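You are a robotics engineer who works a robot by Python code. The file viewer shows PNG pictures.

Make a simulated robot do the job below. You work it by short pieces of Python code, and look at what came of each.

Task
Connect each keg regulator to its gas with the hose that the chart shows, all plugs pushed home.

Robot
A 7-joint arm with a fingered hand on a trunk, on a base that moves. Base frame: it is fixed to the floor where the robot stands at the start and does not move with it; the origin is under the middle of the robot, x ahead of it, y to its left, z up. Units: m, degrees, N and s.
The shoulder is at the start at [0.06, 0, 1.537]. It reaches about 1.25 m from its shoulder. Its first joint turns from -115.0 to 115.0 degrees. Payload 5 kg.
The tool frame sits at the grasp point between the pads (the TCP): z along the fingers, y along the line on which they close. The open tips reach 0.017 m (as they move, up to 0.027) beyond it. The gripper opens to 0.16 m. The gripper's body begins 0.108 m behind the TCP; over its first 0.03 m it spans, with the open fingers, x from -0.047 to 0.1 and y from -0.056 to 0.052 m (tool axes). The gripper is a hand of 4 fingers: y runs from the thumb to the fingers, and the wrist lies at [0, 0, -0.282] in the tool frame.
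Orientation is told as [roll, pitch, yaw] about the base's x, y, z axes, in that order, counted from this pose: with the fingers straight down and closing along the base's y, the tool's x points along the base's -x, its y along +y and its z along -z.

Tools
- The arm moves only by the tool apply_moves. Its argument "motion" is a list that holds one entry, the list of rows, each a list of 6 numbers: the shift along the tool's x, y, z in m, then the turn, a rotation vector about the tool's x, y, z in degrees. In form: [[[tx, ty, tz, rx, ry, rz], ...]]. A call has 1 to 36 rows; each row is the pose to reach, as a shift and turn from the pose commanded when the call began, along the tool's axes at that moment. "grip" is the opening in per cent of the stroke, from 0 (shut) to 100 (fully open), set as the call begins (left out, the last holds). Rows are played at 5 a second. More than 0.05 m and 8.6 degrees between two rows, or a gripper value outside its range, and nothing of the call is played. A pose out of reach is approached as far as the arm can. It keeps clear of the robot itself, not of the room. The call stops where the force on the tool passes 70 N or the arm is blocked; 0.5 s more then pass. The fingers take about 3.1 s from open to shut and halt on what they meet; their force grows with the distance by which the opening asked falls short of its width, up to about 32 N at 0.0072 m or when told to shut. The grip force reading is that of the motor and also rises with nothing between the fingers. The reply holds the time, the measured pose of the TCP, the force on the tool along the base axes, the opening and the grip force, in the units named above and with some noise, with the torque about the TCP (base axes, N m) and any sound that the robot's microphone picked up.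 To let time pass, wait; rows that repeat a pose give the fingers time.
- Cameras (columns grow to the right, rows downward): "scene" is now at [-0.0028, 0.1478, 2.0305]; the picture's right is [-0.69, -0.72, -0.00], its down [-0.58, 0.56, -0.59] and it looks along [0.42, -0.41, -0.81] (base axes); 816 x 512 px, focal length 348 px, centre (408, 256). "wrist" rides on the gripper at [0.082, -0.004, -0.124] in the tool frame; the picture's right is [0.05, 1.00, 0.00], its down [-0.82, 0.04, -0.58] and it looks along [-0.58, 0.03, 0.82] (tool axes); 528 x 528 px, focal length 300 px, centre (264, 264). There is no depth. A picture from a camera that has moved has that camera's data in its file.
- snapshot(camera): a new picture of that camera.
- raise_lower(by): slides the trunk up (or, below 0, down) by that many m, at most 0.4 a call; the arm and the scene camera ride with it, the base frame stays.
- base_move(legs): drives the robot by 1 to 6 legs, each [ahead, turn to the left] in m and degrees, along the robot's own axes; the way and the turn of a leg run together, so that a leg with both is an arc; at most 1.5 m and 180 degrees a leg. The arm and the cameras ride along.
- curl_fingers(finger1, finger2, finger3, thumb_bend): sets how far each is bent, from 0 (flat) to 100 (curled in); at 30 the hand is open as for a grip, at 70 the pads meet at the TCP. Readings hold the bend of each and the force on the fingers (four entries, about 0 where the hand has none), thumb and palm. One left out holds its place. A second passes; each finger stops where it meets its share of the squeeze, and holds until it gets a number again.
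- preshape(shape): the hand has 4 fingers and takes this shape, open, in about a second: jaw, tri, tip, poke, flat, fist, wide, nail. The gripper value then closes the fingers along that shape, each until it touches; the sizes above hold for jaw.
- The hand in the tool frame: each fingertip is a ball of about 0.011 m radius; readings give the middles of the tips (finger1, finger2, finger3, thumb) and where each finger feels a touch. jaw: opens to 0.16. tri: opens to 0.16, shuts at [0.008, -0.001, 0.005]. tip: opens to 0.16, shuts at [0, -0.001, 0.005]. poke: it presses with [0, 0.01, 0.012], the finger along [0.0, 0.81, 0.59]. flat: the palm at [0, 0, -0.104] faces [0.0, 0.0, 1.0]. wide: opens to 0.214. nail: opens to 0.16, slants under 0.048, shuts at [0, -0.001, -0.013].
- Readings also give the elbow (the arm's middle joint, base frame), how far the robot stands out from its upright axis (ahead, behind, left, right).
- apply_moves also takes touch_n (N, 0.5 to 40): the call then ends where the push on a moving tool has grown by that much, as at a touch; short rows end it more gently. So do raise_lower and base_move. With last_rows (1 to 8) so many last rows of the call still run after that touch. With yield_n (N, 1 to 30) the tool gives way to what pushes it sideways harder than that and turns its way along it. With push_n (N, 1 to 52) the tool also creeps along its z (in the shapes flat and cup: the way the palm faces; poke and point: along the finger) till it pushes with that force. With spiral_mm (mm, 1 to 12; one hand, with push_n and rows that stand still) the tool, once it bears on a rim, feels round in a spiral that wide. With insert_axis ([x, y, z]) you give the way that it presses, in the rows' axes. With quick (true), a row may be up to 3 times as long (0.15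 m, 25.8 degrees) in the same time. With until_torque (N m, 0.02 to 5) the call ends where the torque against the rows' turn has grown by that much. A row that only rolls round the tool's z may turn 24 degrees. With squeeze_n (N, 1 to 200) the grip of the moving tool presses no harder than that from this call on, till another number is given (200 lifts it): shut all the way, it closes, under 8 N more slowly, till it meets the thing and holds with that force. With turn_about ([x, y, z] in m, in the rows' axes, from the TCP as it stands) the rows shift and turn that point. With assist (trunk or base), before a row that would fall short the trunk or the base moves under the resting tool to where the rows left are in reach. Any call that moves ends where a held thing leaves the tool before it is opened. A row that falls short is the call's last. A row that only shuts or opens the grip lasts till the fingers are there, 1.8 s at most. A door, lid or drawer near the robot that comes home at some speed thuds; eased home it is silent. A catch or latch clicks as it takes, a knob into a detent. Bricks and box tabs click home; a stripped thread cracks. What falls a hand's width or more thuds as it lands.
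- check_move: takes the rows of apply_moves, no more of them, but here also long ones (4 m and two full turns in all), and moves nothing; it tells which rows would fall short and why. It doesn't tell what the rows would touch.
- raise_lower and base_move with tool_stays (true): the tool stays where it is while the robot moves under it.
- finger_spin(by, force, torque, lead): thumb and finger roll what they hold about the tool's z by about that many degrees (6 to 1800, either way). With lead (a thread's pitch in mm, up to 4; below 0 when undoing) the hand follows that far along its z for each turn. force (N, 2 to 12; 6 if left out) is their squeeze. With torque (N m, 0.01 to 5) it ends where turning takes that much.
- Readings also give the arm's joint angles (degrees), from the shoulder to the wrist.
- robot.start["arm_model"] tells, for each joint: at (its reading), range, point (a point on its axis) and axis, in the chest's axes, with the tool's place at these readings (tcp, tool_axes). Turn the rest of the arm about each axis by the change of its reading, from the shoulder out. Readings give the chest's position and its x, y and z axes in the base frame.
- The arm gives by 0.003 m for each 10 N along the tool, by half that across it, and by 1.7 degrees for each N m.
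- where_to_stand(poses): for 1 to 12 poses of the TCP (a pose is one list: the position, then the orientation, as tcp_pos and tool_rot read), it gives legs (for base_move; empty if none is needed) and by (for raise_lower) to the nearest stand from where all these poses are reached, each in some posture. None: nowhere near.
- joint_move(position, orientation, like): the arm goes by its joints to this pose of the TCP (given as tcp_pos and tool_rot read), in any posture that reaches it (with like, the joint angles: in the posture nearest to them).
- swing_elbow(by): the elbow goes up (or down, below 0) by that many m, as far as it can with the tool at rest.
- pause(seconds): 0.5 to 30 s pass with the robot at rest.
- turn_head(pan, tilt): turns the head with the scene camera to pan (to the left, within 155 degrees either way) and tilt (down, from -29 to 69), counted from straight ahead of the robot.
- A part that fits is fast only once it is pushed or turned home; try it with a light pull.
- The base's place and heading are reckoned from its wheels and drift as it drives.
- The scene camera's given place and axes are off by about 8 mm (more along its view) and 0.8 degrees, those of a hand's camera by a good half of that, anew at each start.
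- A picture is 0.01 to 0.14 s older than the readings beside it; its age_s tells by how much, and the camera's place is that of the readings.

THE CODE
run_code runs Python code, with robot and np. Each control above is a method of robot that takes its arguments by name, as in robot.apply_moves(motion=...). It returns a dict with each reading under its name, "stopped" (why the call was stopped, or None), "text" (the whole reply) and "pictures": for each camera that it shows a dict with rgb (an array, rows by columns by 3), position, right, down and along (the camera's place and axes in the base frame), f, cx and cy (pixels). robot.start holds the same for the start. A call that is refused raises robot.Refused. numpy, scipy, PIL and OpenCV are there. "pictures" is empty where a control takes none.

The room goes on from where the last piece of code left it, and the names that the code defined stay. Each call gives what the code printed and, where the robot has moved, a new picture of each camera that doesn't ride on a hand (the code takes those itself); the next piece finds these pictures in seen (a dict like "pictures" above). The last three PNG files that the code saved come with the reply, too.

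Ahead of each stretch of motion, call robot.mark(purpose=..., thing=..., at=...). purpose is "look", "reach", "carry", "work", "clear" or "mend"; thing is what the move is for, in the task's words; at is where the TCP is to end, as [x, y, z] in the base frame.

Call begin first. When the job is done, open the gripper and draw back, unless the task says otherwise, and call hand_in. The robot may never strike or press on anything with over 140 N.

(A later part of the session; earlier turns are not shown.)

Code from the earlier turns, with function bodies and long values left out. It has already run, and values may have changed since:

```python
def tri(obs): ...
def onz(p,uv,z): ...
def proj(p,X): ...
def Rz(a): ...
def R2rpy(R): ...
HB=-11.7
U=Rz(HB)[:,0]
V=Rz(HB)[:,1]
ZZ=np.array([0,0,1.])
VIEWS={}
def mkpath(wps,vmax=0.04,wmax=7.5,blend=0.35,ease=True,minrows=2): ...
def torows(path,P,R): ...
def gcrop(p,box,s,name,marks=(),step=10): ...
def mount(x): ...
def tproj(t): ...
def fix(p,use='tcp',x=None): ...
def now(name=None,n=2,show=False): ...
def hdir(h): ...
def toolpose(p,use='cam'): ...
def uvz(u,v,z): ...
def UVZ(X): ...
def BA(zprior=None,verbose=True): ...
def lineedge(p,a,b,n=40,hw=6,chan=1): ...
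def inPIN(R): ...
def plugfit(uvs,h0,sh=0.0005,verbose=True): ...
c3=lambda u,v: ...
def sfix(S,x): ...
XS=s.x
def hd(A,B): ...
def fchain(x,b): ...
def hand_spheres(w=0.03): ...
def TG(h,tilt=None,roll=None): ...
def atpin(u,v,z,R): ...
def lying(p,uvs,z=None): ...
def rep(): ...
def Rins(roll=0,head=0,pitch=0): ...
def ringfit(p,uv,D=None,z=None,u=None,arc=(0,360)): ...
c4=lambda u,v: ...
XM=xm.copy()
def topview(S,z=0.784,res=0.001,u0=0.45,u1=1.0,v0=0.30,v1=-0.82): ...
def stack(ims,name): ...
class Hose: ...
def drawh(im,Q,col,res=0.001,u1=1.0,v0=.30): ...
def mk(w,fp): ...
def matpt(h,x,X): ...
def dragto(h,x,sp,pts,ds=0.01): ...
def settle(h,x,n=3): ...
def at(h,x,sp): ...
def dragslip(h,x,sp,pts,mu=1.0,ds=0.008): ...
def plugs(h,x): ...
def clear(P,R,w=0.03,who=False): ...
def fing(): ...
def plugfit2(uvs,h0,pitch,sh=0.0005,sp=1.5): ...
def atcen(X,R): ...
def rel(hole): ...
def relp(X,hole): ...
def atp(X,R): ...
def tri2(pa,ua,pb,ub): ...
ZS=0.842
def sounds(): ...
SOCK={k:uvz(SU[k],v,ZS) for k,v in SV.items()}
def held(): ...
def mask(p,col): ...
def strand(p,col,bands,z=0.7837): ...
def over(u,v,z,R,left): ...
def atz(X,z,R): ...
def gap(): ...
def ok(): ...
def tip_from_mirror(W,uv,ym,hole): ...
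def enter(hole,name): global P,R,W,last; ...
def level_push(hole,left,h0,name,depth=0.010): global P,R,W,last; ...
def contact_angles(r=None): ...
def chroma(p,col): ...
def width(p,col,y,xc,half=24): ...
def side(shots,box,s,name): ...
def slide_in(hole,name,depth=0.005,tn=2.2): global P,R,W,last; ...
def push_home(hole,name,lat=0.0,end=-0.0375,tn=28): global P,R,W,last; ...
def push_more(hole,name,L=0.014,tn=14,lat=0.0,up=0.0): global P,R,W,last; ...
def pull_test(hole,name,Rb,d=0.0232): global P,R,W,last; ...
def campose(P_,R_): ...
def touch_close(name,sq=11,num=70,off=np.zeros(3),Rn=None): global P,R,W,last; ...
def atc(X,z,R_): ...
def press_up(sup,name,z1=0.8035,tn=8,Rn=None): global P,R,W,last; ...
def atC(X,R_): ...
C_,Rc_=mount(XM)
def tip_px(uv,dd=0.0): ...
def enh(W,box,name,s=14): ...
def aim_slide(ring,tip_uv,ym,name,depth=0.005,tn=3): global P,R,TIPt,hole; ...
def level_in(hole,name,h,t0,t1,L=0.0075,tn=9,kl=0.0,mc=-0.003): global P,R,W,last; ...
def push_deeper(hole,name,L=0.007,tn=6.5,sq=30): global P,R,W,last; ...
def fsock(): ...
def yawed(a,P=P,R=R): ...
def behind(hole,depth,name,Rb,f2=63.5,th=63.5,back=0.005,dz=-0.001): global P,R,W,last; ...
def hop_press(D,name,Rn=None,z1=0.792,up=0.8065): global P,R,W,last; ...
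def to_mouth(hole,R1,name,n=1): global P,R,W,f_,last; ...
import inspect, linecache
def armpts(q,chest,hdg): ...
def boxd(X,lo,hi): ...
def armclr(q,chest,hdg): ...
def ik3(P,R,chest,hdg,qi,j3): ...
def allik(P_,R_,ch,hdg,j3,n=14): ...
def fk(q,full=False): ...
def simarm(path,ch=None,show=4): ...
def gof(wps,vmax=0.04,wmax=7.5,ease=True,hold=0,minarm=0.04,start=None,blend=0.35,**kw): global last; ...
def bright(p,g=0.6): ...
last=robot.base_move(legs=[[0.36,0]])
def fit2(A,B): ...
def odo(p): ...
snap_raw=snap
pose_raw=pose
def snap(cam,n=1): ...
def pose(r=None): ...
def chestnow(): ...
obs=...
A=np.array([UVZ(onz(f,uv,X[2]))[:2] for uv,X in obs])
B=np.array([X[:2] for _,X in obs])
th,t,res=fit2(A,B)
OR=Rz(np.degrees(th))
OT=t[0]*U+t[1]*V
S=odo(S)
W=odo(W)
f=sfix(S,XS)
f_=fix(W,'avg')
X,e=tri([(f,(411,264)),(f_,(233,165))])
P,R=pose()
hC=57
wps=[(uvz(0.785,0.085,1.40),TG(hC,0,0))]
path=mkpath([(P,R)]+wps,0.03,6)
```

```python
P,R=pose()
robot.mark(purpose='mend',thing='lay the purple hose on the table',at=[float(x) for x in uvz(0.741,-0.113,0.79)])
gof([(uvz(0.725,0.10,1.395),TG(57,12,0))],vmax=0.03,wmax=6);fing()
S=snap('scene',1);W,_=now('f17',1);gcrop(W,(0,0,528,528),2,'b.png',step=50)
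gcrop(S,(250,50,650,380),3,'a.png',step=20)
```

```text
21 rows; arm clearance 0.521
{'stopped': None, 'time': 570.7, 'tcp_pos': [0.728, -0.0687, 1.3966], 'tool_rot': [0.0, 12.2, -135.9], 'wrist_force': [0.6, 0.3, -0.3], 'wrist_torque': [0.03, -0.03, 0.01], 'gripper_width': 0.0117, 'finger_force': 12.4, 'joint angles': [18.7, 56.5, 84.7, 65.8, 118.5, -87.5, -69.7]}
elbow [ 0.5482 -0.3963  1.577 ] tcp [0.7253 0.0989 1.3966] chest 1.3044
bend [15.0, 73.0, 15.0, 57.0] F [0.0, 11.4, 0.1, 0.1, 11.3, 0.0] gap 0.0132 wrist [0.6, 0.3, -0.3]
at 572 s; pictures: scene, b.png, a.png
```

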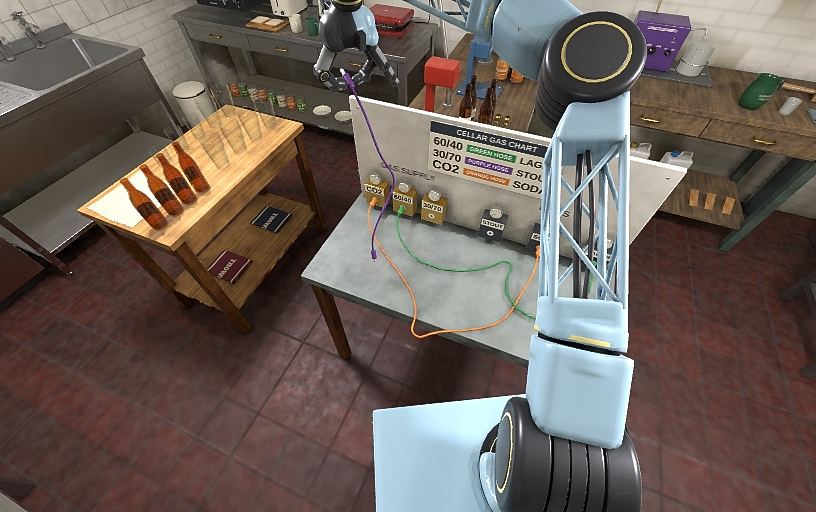

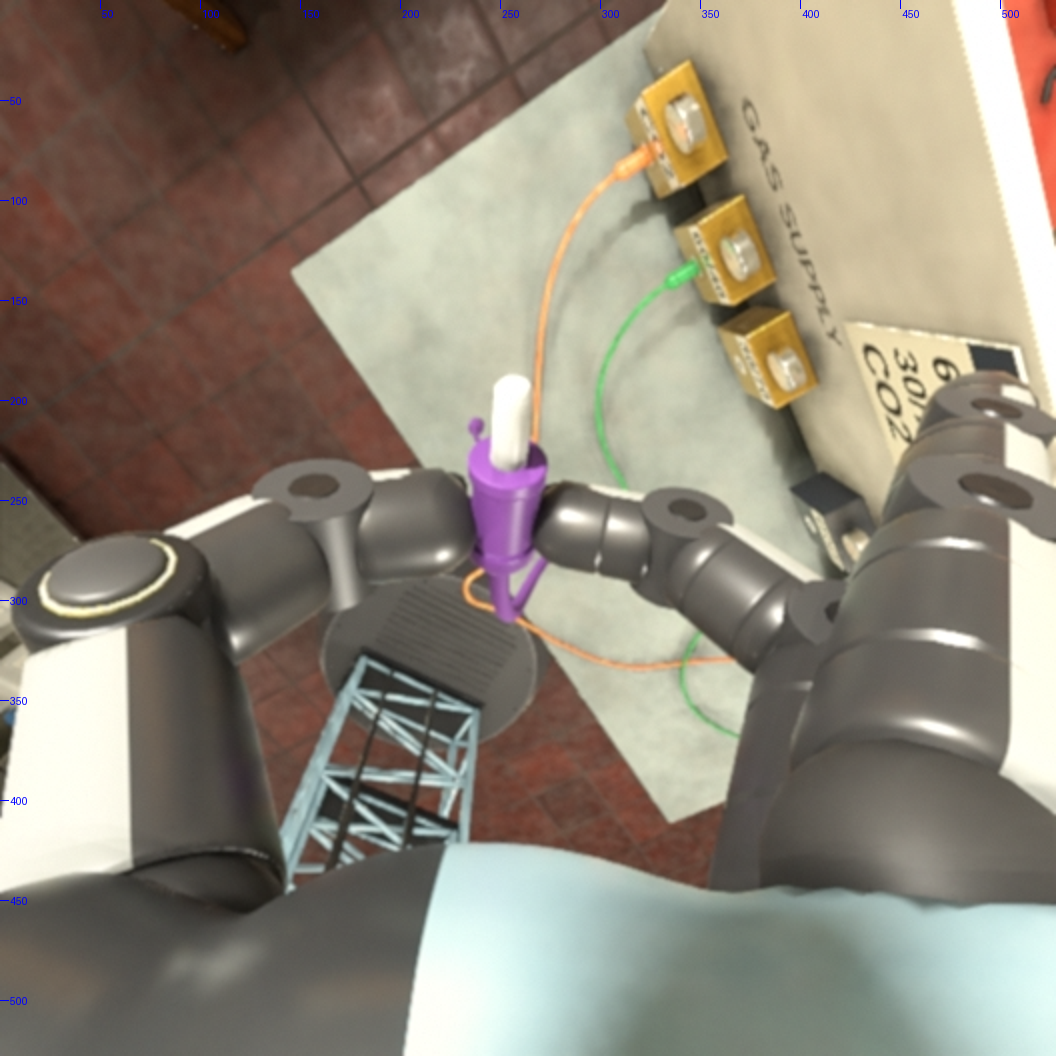

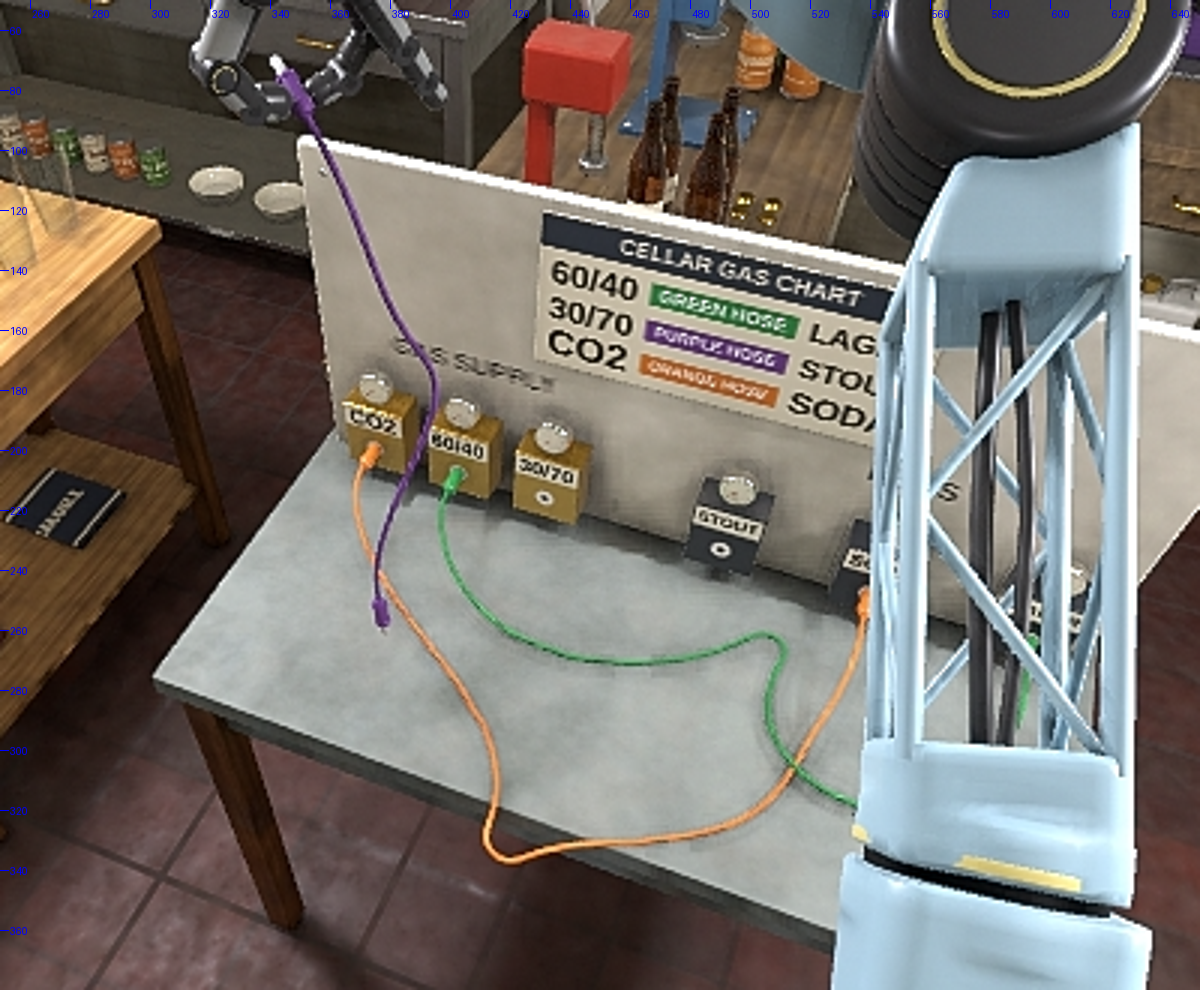

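```python
gof([(uvz(0.727,0.088,1.335),TG(57,12,0)),(uvz(0.735,-0.03,1.26),TG(57,10,1)),(uvz(0.745,-0.17,1.07),TG(57,6,2))],vmax=0.025,wmax=6);fing()
S=snap('scene',1);W,_=now('f18',1);gcrop(W,(0,0,528,528),2,'b.png',step=50)
topview(S).save('a.png')
```

```text
19 rows; arm clearance 0.262
{'stopped': None, 'time': 576.7, 'tcp_pos': [0.6862, -0.3339, 1.0696], 'tool_rot': [2.1, 5.9, -135.9], 'wrist_force': [-0.1, 0.3, -0.4], 'wrist_torque': [-0.01, -0.01, 0.04], 'gripper_width': 0.0117, 'finger_force': 12.0, 'joint angles': [48.2, 66.6, 74.9, 106.0, 105.0, -65.7, -64.4]}
elbow [ 0.5921 -0.6308  1.4924] tcp [ 0.7445 -0.1689  1.0696] chest 1.3046
bend [15.0, 73.0, 15.0, 57.0] F [0.0, 11.4, 0.0, 0.1, 11.4, 0.0] gap 0.0132 wrist [-0.1, 0.3, -0.4]
at 578 s; pictures: scene, b.png, a.png
```

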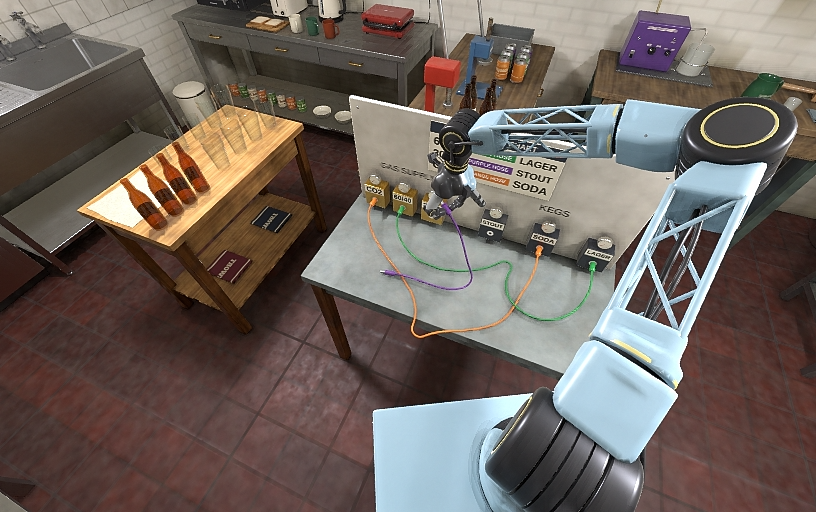

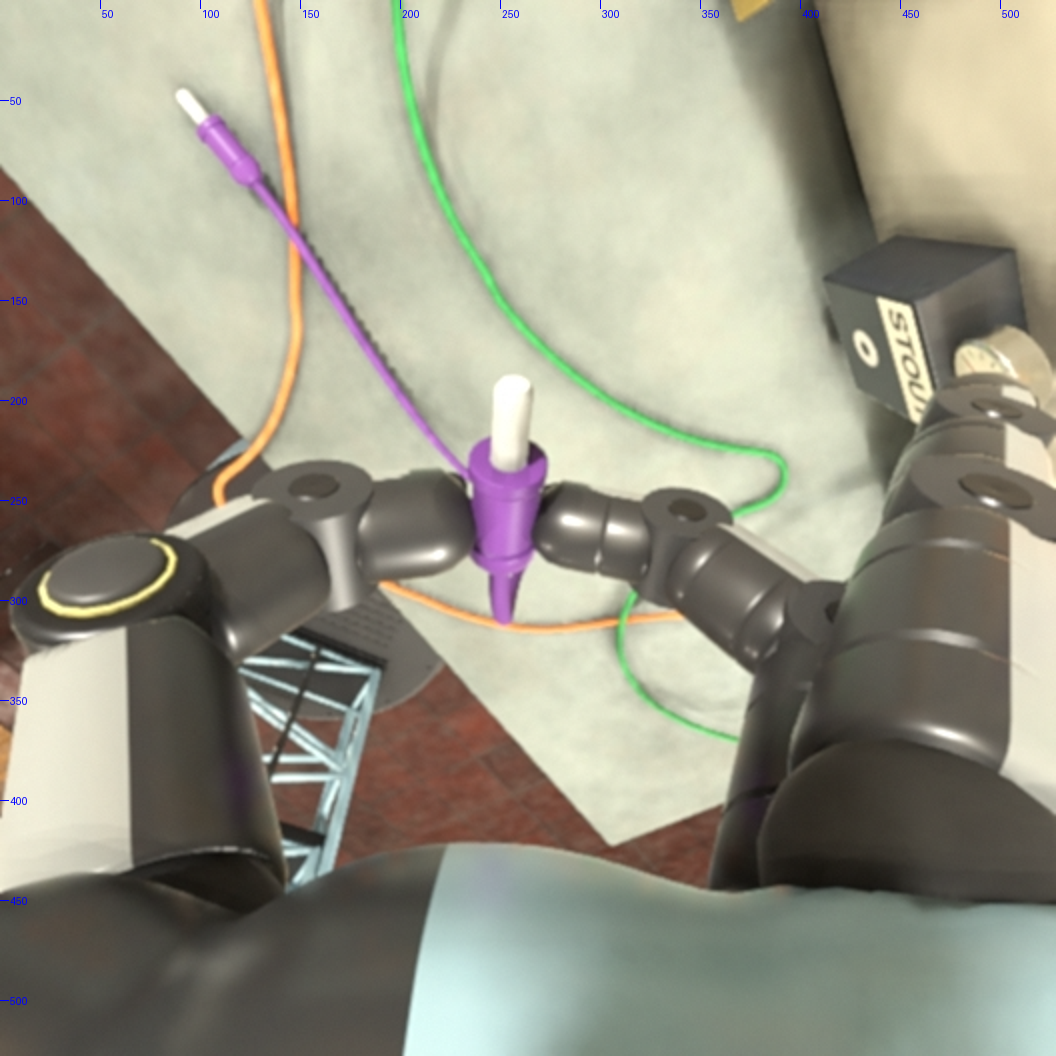

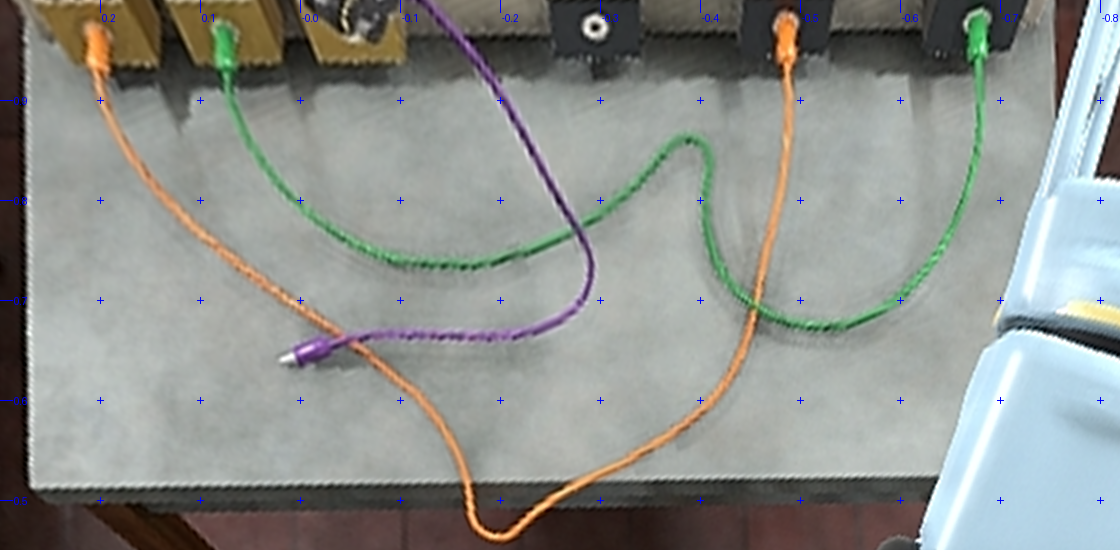

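```python
f_=fix(W,'avg')
G=np.array([UVZ(onz(f_,uv,0.784)) for uv in ((204.5,50),(216,90),(234,124),(252,152),(280,181),(305,201))]);print(G)
print('stout',UVZ(onz(f_,(433,174.5),ZS)-SOCK['stout']))
CN=np.array([0,-0.0027,-0.0105]);Rl=TG(57,-5,5)
def atN(X,R_):return (X-R_@CN,R_)
gof([atN(uvz(0.748,-0.15,0.93),TG(57,0,4)),atN(uvz(0.741,-0.115,0.825),Rl)],vmax=0.025,wmax=6);fing()
S=snap('scene',1);W,_=now('f19',1);gcrop(W,(0,0,528,528),2,'b.png',step=50)
topview(S).save('a.png')
```

```text
[[ 0.7542 -0.0455  0.784 ]
 [ 0.7434 -0.0848  0.784 ]
 [ 0.7423 -0.1271  0.784 ]
 [ 0.7449 -0.1676  0.784 ]
 [ 0.7593 -0.2201  0.784 ]
 [ 0.7772 -0.2637  0.784 ]]
stout [0.0091 0.0082 0.    ]
13 rows; arm clearance 0.01
Traceback (most recent call last):
  File "code281", line 6, in <module>
    gof([atN(uvz(0.748,-0.15,0.93),TG(57,0,4)),atN(uvz(0.741,-0.115,0.825),Rl)],vmax=0.025,wmax=6);fing()
    ~~~^^^^^^^^^^^^^^^^^^^^^^^^^^^^^^^^^^^^^^^^^^^^^^^^^^^^^^^^^^^^^^^^^^^^^^^^^^^^^^^^^^^^^^^^^^^
  File "code262", line 7, in gof
    print(len(path),'rows; arm clearance',worst);assert worst>minarm
                                                        ^^^^^^^^^^^^
AssertionError
at 578 s; pictures: none, as the robot has not moved
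```

```python
OT=OT-0.007*U-0.0088*V
gof([atN(uvz(0.741,-0.155,0.93),TG(57,0,4)),atN(uvz(0.735,-0.122,0.825),Rl)],vmax=0.025,wmax=6,minarm=-0.05);fing()
S=snap('scene',1);W,_=now('f19',1);gcrop(W,(0,0,528,528),2,'b.png',step=50)
topview(S).save('a.png')
```

```text
13 rows; arm clearance 0.01
{'stopped': None, 'time': 581.5, 'tcp_pos': [0.6982, -0.2827, 0.8154], 'tool_rot': [5.3, -5.2, -136.6], 'wrist_force': [-1.0, -0.3, 0.0], 'wrist_torque': [0.02, 0.02, 0.0], 'gripper_width': 0.0119, 'finger_force': 12.1, 'joint angles': [29.7, 84.0, 57.8, 88.6, 95.5, -65.1, -61.0]}
elbow [ 0.6461 -0.4885  1.331 ] tcp [ 0.7376 -0.1251  0.8154] chest 1.304
bend [15.0, 73.0, 15.0, 57.0] F [0.0, 11.4, 0.0, 0.0, 11.4, 0.0] gap 0.0132 wrist [-1.0, -0.3, 0.0]
at 581 s; pictures: scene, b.png, a.png
```

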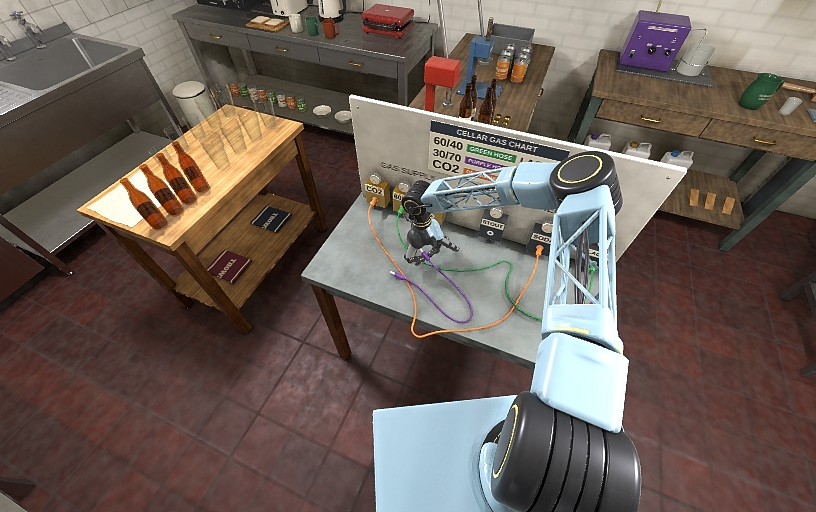

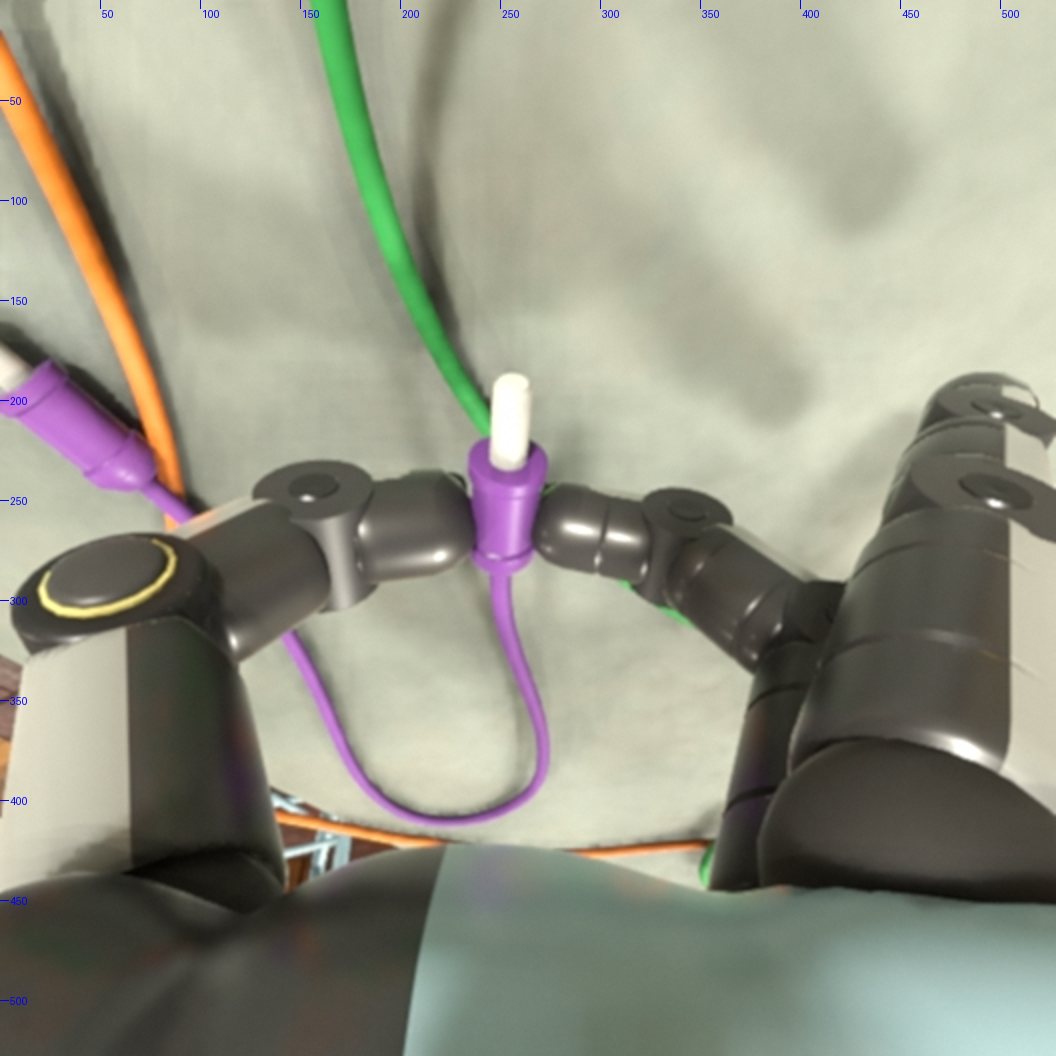

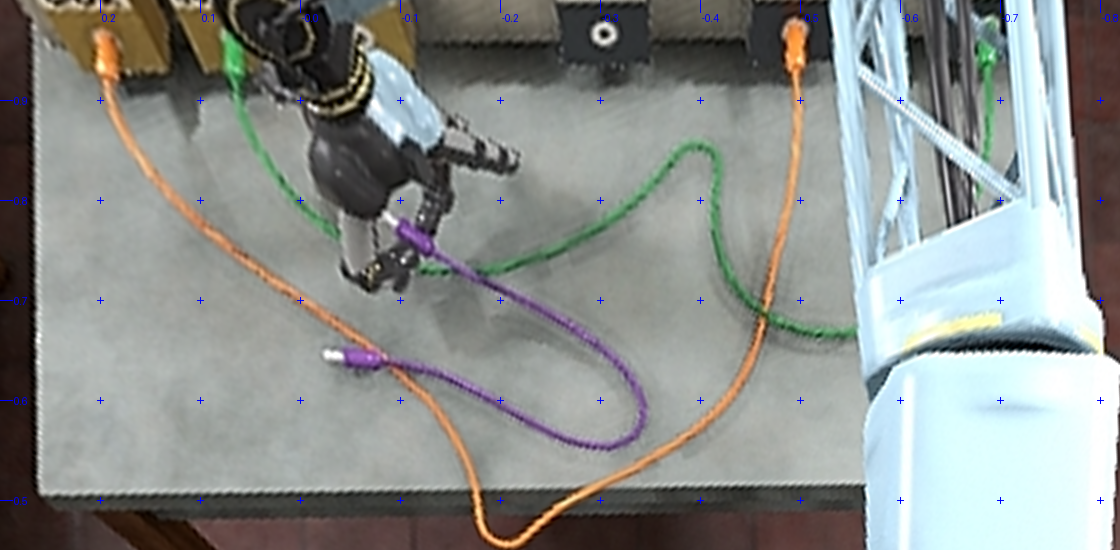

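```python
f_=fix(W,'avg');P,R=pose()
pts=((208,150),(219,174),(232,196),(242,210),(315,292),(341,309))
G=np.array([UVZ(onz(f_,uv,0.7842)) for uv in pts]);print(G)
co=np.polyfit(G[1:,1],G[1:,0],2);Xc=UVZ(P+R@CN);print('pinch',Xc,'green u there',np.polyval(co,Xc[1]),'tangent',90-np.degrees(np.arctan(np.polyval(np.polyder(co),Xc[1]))))
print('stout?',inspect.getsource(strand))
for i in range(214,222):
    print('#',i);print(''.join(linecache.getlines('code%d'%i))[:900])
```

```text
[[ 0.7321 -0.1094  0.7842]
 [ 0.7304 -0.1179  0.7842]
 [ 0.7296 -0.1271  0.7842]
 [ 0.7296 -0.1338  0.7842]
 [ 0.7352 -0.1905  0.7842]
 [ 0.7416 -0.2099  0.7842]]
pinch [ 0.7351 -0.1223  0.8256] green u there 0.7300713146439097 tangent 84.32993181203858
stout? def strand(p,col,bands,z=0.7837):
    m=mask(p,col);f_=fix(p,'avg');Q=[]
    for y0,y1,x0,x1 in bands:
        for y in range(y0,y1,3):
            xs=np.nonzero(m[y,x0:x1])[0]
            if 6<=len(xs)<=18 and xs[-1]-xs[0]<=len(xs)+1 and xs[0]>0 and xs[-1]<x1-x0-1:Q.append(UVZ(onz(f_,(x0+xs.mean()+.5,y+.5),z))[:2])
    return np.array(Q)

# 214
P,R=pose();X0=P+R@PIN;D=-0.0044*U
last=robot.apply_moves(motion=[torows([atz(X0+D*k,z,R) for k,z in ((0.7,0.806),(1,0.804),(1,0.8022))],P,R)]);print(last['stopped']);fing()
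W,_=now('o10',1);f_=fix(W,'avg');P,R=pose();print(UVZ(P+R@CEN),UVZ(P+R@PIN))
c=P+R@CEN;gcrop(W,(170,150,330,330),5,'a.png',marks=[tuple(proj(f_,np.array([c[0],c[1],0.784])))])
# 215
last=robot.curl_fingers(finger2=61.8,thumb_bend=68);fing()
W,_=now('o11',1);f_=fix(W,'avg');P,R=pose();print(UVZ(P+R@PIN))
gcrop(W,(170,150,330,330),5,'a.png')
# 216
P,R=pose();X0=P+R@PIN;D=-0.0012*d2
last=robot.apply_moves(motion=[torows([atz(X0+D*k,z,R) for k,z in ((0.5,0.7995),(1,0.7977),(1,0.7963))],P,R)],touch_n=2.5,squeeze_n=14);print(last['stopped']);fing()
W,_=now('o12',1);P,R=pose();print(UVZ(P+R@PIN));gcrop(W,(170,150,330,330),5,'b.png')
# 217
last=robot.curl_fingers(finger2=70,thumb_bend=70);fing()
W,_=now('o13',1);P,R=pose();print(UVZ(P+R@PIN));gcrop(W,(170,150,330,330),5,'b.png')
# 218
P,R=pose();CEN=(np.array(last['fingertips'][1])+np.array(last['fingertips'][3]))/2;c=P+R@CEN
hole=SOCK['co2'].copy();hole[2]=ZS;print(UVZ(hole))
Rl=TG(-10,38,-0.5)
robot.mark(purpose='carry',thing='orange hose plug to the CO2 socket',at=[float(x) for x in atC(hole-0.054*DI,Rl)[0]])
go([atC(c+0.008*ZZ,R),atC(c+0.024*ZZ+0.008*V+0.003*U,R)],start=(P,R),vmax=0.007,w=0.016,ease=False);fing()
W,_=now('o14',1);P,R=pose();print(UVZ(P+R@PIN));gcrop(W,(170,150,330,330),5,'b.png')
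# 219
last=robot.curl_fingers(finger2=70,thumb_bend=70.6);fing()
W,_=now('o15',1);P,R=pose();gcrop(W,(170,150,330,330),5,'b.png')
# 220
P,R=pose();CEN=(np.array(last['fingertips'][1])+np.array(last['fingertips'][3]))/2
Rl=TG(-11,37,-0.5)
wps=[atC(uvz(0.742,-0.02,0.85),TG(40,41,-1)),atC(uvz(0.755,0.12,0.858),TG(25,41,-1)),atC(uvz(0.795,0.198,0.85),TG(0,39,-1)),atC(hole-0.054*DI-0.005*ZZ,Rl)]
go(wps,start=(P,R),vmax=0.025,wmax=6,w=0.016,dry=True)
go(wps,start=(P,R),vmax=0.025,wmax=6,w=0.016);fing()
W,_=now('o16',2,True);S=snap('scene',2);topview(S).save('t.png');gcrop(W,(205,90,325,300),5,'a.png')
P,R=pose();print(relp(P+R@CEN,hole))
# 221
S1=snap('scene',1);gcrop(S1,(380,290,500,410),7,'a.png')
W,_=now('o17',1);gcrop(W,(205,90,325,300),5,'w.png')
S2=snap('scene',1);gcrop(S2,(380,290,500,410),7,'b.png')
at 581 s; pictures: none, as the robot has not moved
```

```python
Xg=uvz(0.7299,-0.1225,0.0);Rl=TG(56,-6,5.5)
last=robot.apply_moves(motion=[torows([atN(Xg+z*ZZ,Rl) for z in (0.817,0.809,0.803,0.7995,0.797,0.7955)],P,R)],touch_n=2.5);print(last['stopped']);fing()
W,_=now('f20',2);f_=fix(W,'avg');P,R=pose();c=P+R@CN;print(UVZ(c),last.get('touch'))
gcrop(W,(150,130,370,340),5,'a.png',marks=[tuple(proj(f_,np.array([c[0],c[1],0.784])))])
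print(np.array([UVZ(onz(f_,uv,0.7842)) for uv in ()]))
```

```text
None
bend [15.0, 73.0, 15.0, 57.0] F [0.0, 11.4, 0.1, 0.1, 11.3, 0.1] gap 0.0132 wrist [0.7, -0.3, -0.9] 
[ 0.7296 -0.1235  0.794 ] [None, [-0.0004, 0.0069, -0.0129], None, [0.0001, -0.0093, -0.0143]]
[]
at 583 s; pictures: scene, a.png
```

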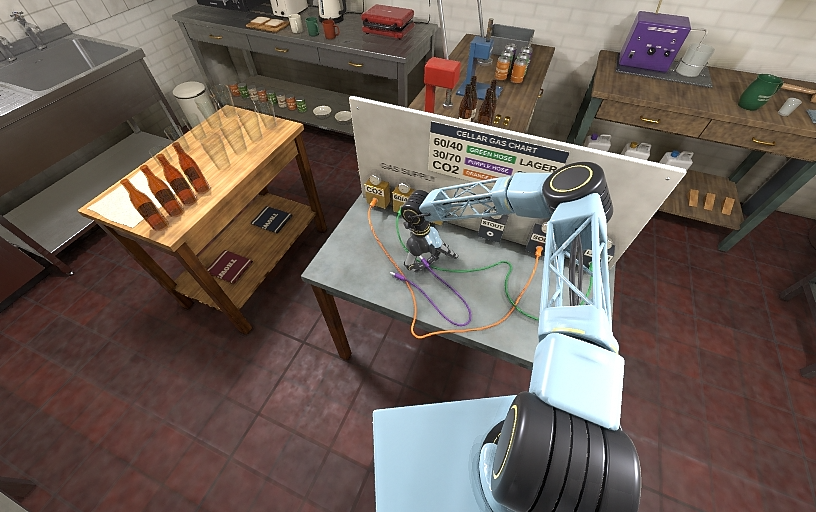

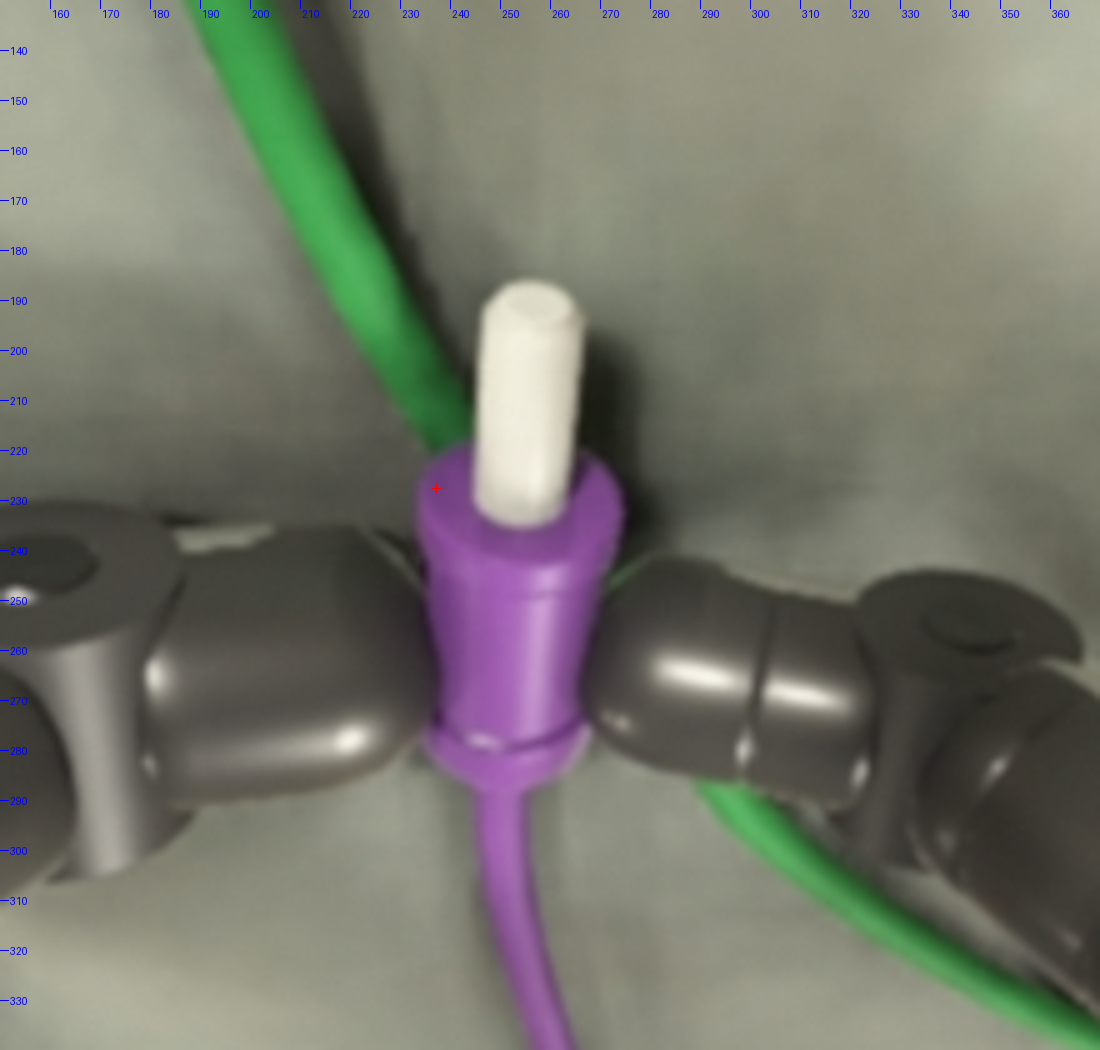

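```python
print(toolpose(W,'cam')[0],toolpose(W,'tcp')[0],P,R2rpy(toolpose(W,'cam')[1]),R2rpy(R))
print(XM,mount(XM),C_,Rc_)
for t in (last['fingertips'][1],last['fingertips'][3],CN):print(proj(f_,P+R@np.array(t)),proj(fix(W,'tcp'),P+R@np.array(t)),tproj(t))
```

```text
[ 0.7503 -0.1993  0.8888] [ 0.6912 -0.2722  0.7838] [ 0.6912 -0.2722  0.7838] [   5.378    -5.6734 -135.9983] [   5.2      -5.8    -136.0383]
[-0.0014  0.0045 -0.0039  0.0014  0.0038 -0.0106] (array([-0.0014,  0.0018, -0.0144]), array([[ 0.063 , -0.8152, -0.5757],
       [ 0.998 ,  0.0534,  0.0336],
       [ 0.0033, -0.5767,  0.8169]])) [ 0.0806  0.0005 -0.1279] [[ 0.063  -0.8152 -0.5757]
 [ 0.998   0.0534  0.0336]
 [ 0.0033 -0.5767  0.8169]]
[311.4995 259.3062] [4699.0763 -280.1011] [284.6655 263.6622]
[161.4984 254.4889] [13655.179   1935.3824] [209.2422 261.2404]
[238.0344 251.0011] [-329.7053 -232.4352] [247.4031 259.3512]
at 583 s; pictures: none, as the robot has not moved
```

```python
PN=CN.copy();CN=C_-XM[:3];print(CN)
def atN(X,R_):return (X-R_@PN,R_)
f_=fix(W,'avg');P,R=pose();c=P+R@PN
G=np.array([UVZ(onz(f_,uv,0.7842)) for uv in ((198,140),(211,168),(223,191),(237,214),(296,291),(320,311),(350,329))]);print(G)
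co=np.polyfit(G[2:6,1],G[2:6,0],2);Xc=UVZ(c);print('pinch',Xc,'green u there',np.polyval(co,Xc[1]),'tangent',90-np.degrees(np.arctan(np.polyval(np.polyder(co),Xc[1]))))
print(proj(f_,c),proj(f_,np.array([c[0],c[1],0.784])))
print('stout offset f18',UVZ(onz(fix(VIEWS['f18'],'avg'),(433,174.5),ZS)-SOCK['stout']))
```

```text
[ 0.082 -0.004 -0.124]
[[ 0.7419 -0.07    0.7842]
 [ 0.7394 -0.0815  0.7842]
 [ 0.7376 -0.0925  0.7842]
 [ 0.7362 -0.1053  0.7842]
 [ 0.7361 -0.1672  0.7842]
 [ 0.7406 -0.1925  0.7842]
 [ 0.7502 -0.2225  0.7842]]
pinch [ 0.7296 -0.1235  0.794 ] green u there 0.7345836977086985 tangent 87.49873626966784
[246.8927 259.0709] [246.1114 246.2175]
stout offset f18 [0.0091 0.0082 0.    ]
at 583 s; pictures: none, as the robot has not moved
```

```python
Xg=uvz(0.7349,-0.1235,0.0)
last=robot.apply_moves(motion=[torows([atN(Xg+z*ZZ+du*U,Rl) for z,du in ((0.7965,-0.003),(0.7965,0),(0.7948,0),(0.7935,0))],P,R)],touch_n=2.0);print(last['stopped']);fing()
W,_=now('f21',2);f_=fix(W,'avg');P,R=pose();c=P+R@PN;print(UVZ(c),last.get('touch'))
gcrop(W,(150,130,370,340),5,'a.png',marks=[tuple(proj(f_,np.array([c[0],c[1],0.784])))])
```

```text
None
bend [15.0, 73.0, 15.0, 57.0] F [0.1, 11.4, 0.1, 0.0, 11.4, 0.0] gap 0.0132 wrist [-0.5, 0.1, -0.5] 
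[ 0.7344 -0.1235  0.7955] [None, [0.0, 0.0066, -0.013], None, [0.0003, -0.0095, -0.0138]]
at 585 s; pictures: scene, a.png
```

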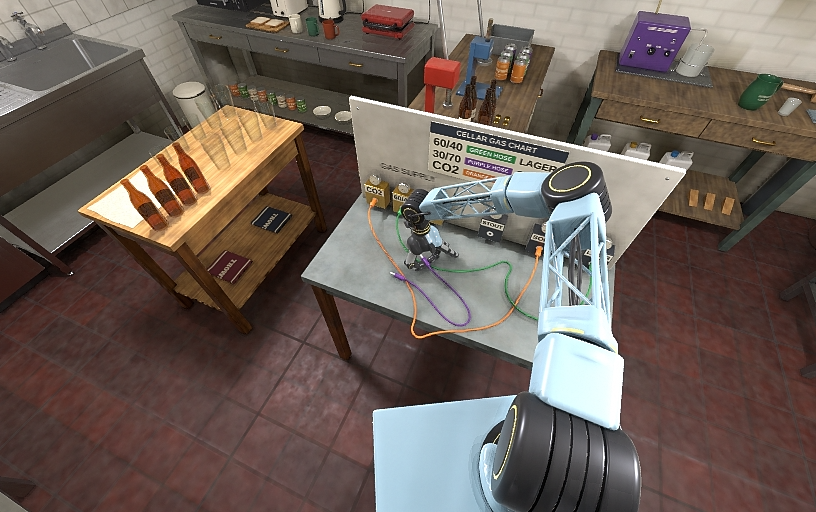

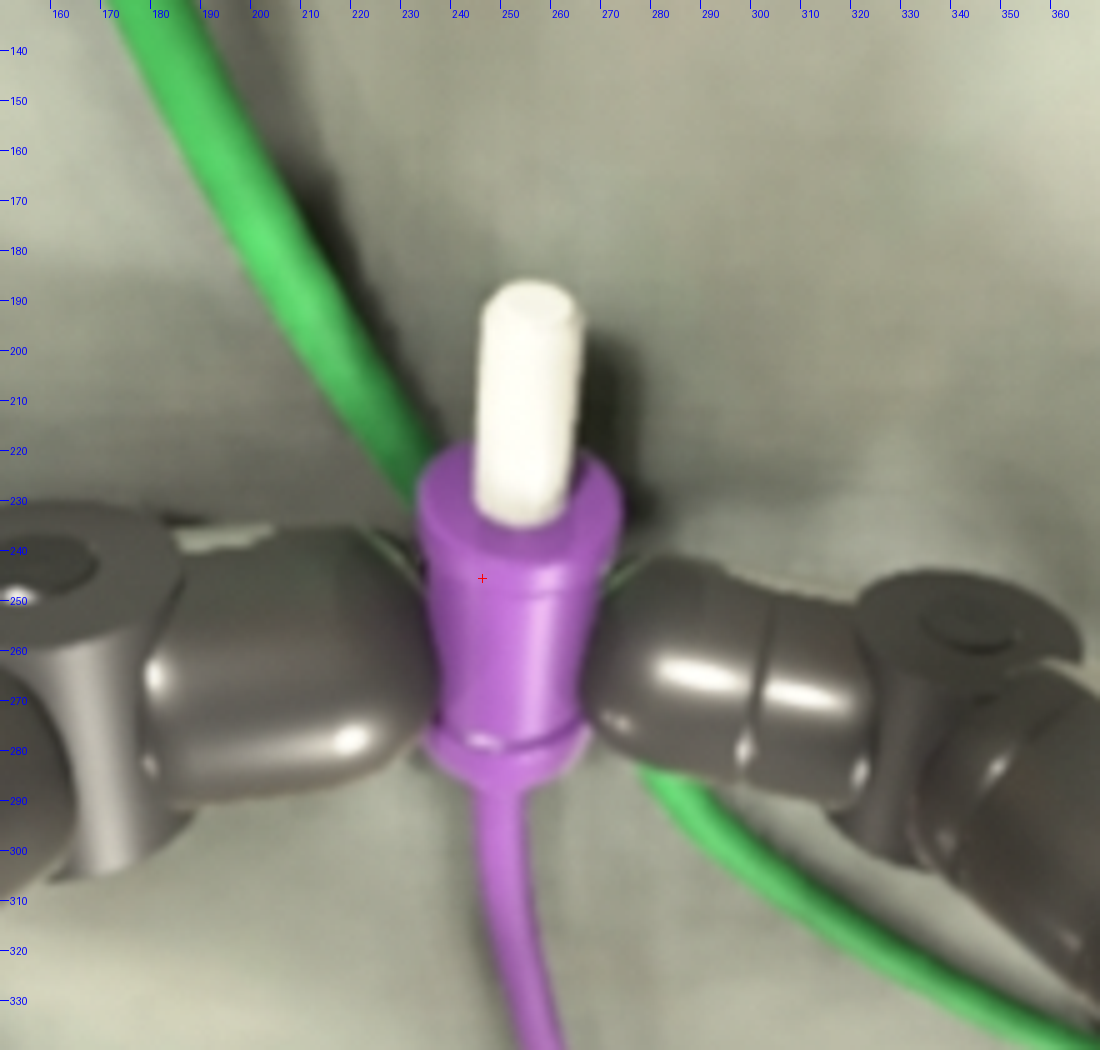

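```python
robot.mark(purpose='clear',thing='purple hose plug, set down to grip it anew for plugging in',at=[float(x) for x in P+0.04*ZZ])
last=robot.apply_moves(motion=[torows([(P-0.0012*ZZ,R)]*2,P,R)]);fing()
last=robot.apply_moves(motion=[[[0,0,0,0,0,0]]],grip=15.5);fing();print(sounds())
W,_=now('f22',2);f_=fix(W,'avg');P,R=pose();c=P+R@PN;print(UVZ(c),last.get('touch'))
gcrop(W,(150,130,370,340),5,'a.png')
```

```text
bend [15.0, 73.0, 15.0, 57.0] F [0.0, 11.5, 0.1, 0.0, 11.6, 0.0] gap 0.0132 wrist [0.0, 0.1, 0.2] 
bend [4.0, 69.0, 5.0, 53.0] F [0.0, 0.1, 0.1, 0.0, 0.1, 0.1] gap 0.027 wrist [-0.8, 1.0, 0.6] 
[]
[ 0.736  -0.1235  0.7929] None
at 587 s; pictures: scene, a.png
```

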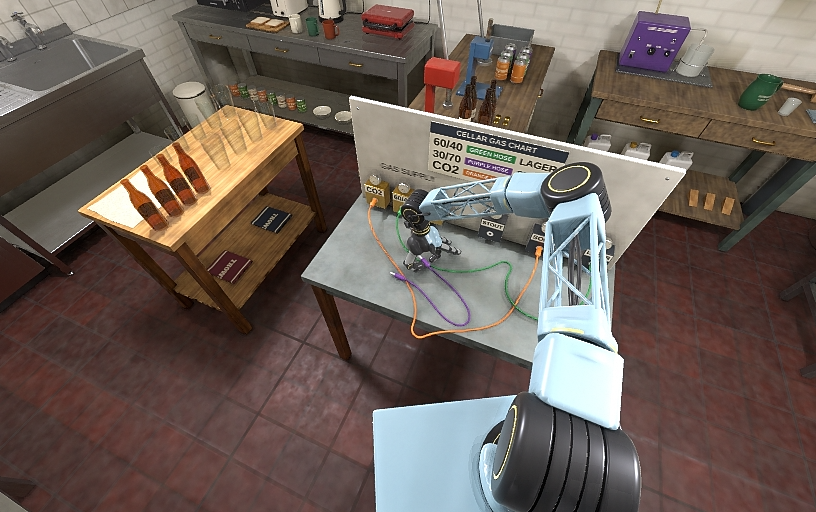

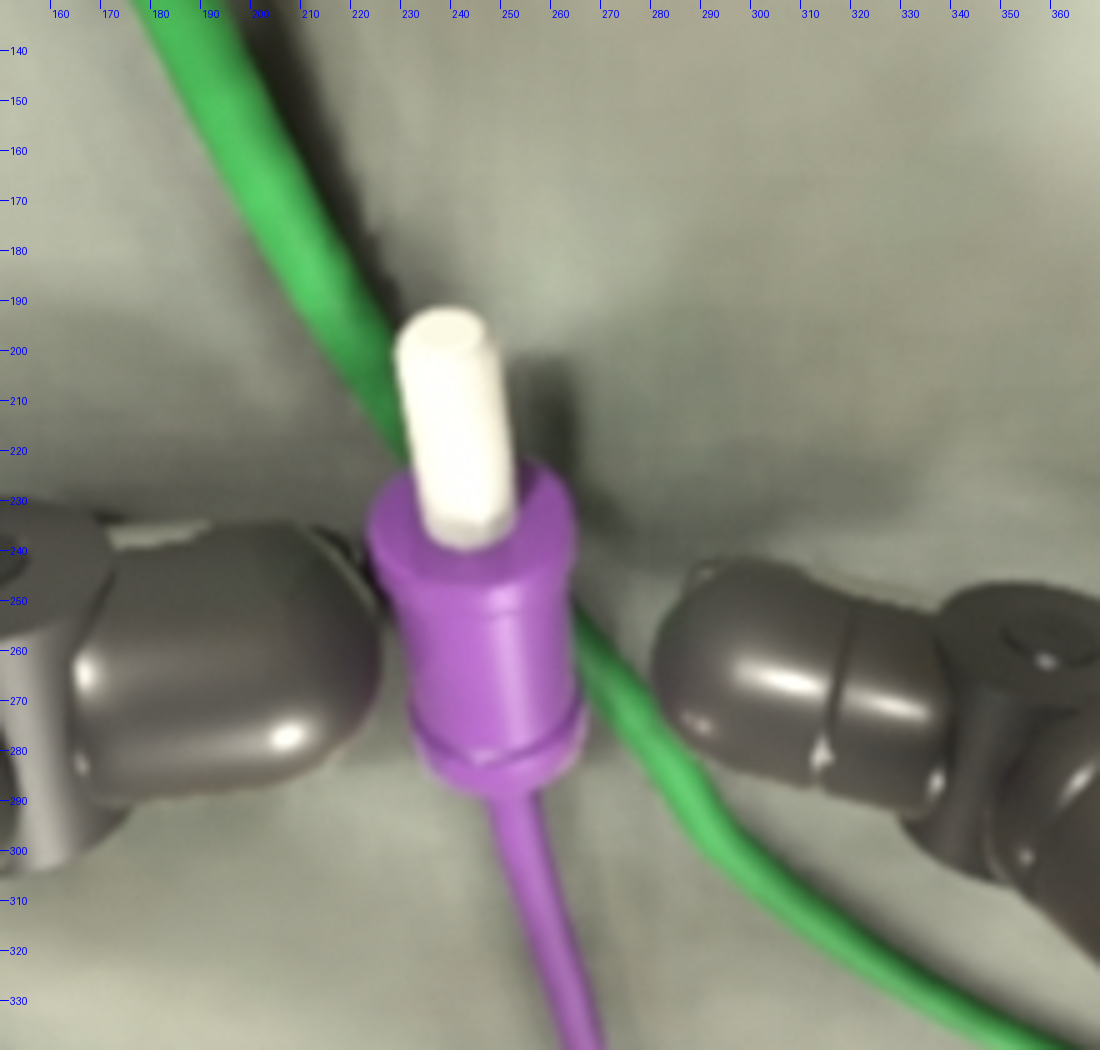

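```python
P,R=pose();c=P+R@PN;dh=hdir(60+HB)
robot.mark(purpose='reach',thing='purple hose plug',at=[float(x) for x in c])
gof([atN(c+0.025*ZZ,R),atp(c+0.052*ZZ-0.012*dh,TG(57,40,-1))],vmax=0.015,wmax=7.5,minarm=-0.08);fing()
last=robot.curl_fingers(finger1=45,finger2=63.5,finger3=100,thumb_bend=63.5);fing()
W,_=now('f23',2,True)
```

```text
10 rows; arm clearance -0.015
{'stopped': None, 'time': 589.2, 'tcp_pos': [0.6856, -0.2913, 0.8499], 'tool_rot': [-1.0, 40.0, -136.5], 'wrist_force': [-0.5, -0.2, 0.7], 'wrist_torque': [0.03, 0.0, -0.02], 'gripper_width': 0.0256, 'finger_force': 0.1, 'joint angles': [56.8, 92.3, 61.7, 116.4, 37.0, -37.7, -29.3]}
elbow [ 0.6024 -0.7141  1.262 ] tcp [ 0.7273 -0.1363  0.8499] chest 1.3056
bend [2.0, 69.0, 1.0, 54.0] F [0.1, 0.1, 0.1, 0.0, 0.0, 0.0] gap 0.027 wrist [-0.5, -0.2, 0.7] 
bend [18.0, 72.0, 20.0, 63.0] F [0.1, 0.0, 0.0, 0.0, 0.0, 0.0] gap 0.0078 wrist [0.8, 0.4, -0.2]
at 590 s; pictures: scene, w.png
```

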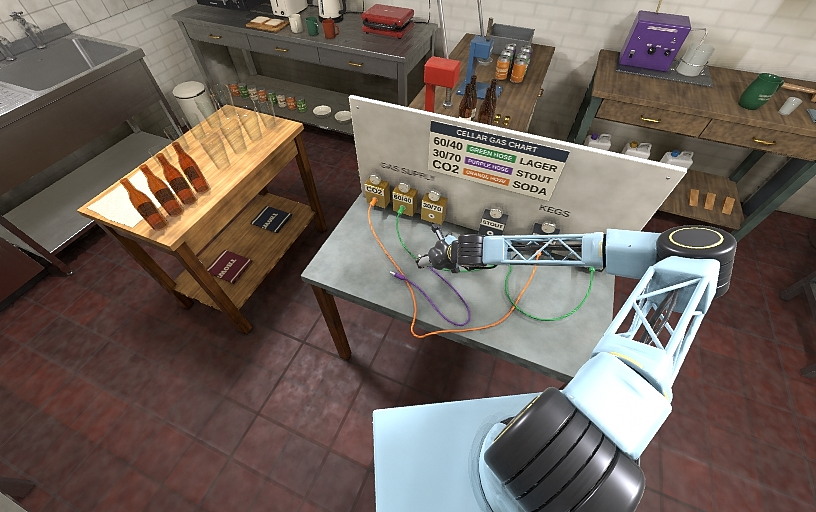

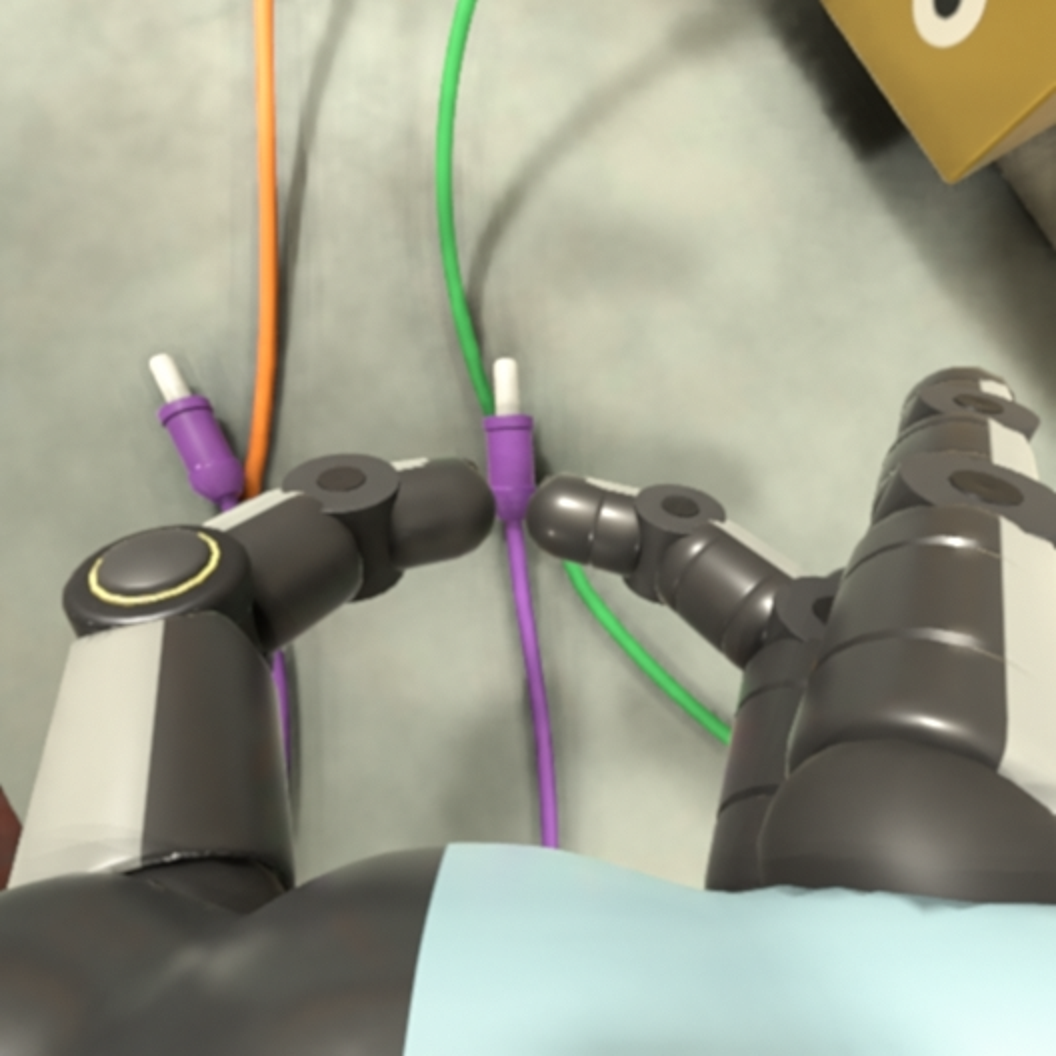

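```python
last=robot.pause(seconds=3.0);fing();print(last['fingertips'])
W,_=now('f24',2,True)
```

```text
bend [22.0, 63.0, 57.0, 63.0] F [0.0, 0.0, 0.1, 0.1, 0.0, 0.0] gap 0.0288 wrist [-0.9, 0.5, 0.2] 
[[0.0302, 0.1, 0.0031], [0.0005, 0.0236, 0.006], [-0.0298, 0.0318, 0.0149], [-0.0008, -0.0272, 0.0043]]
at 593 s; pictures: scene, w.png
```

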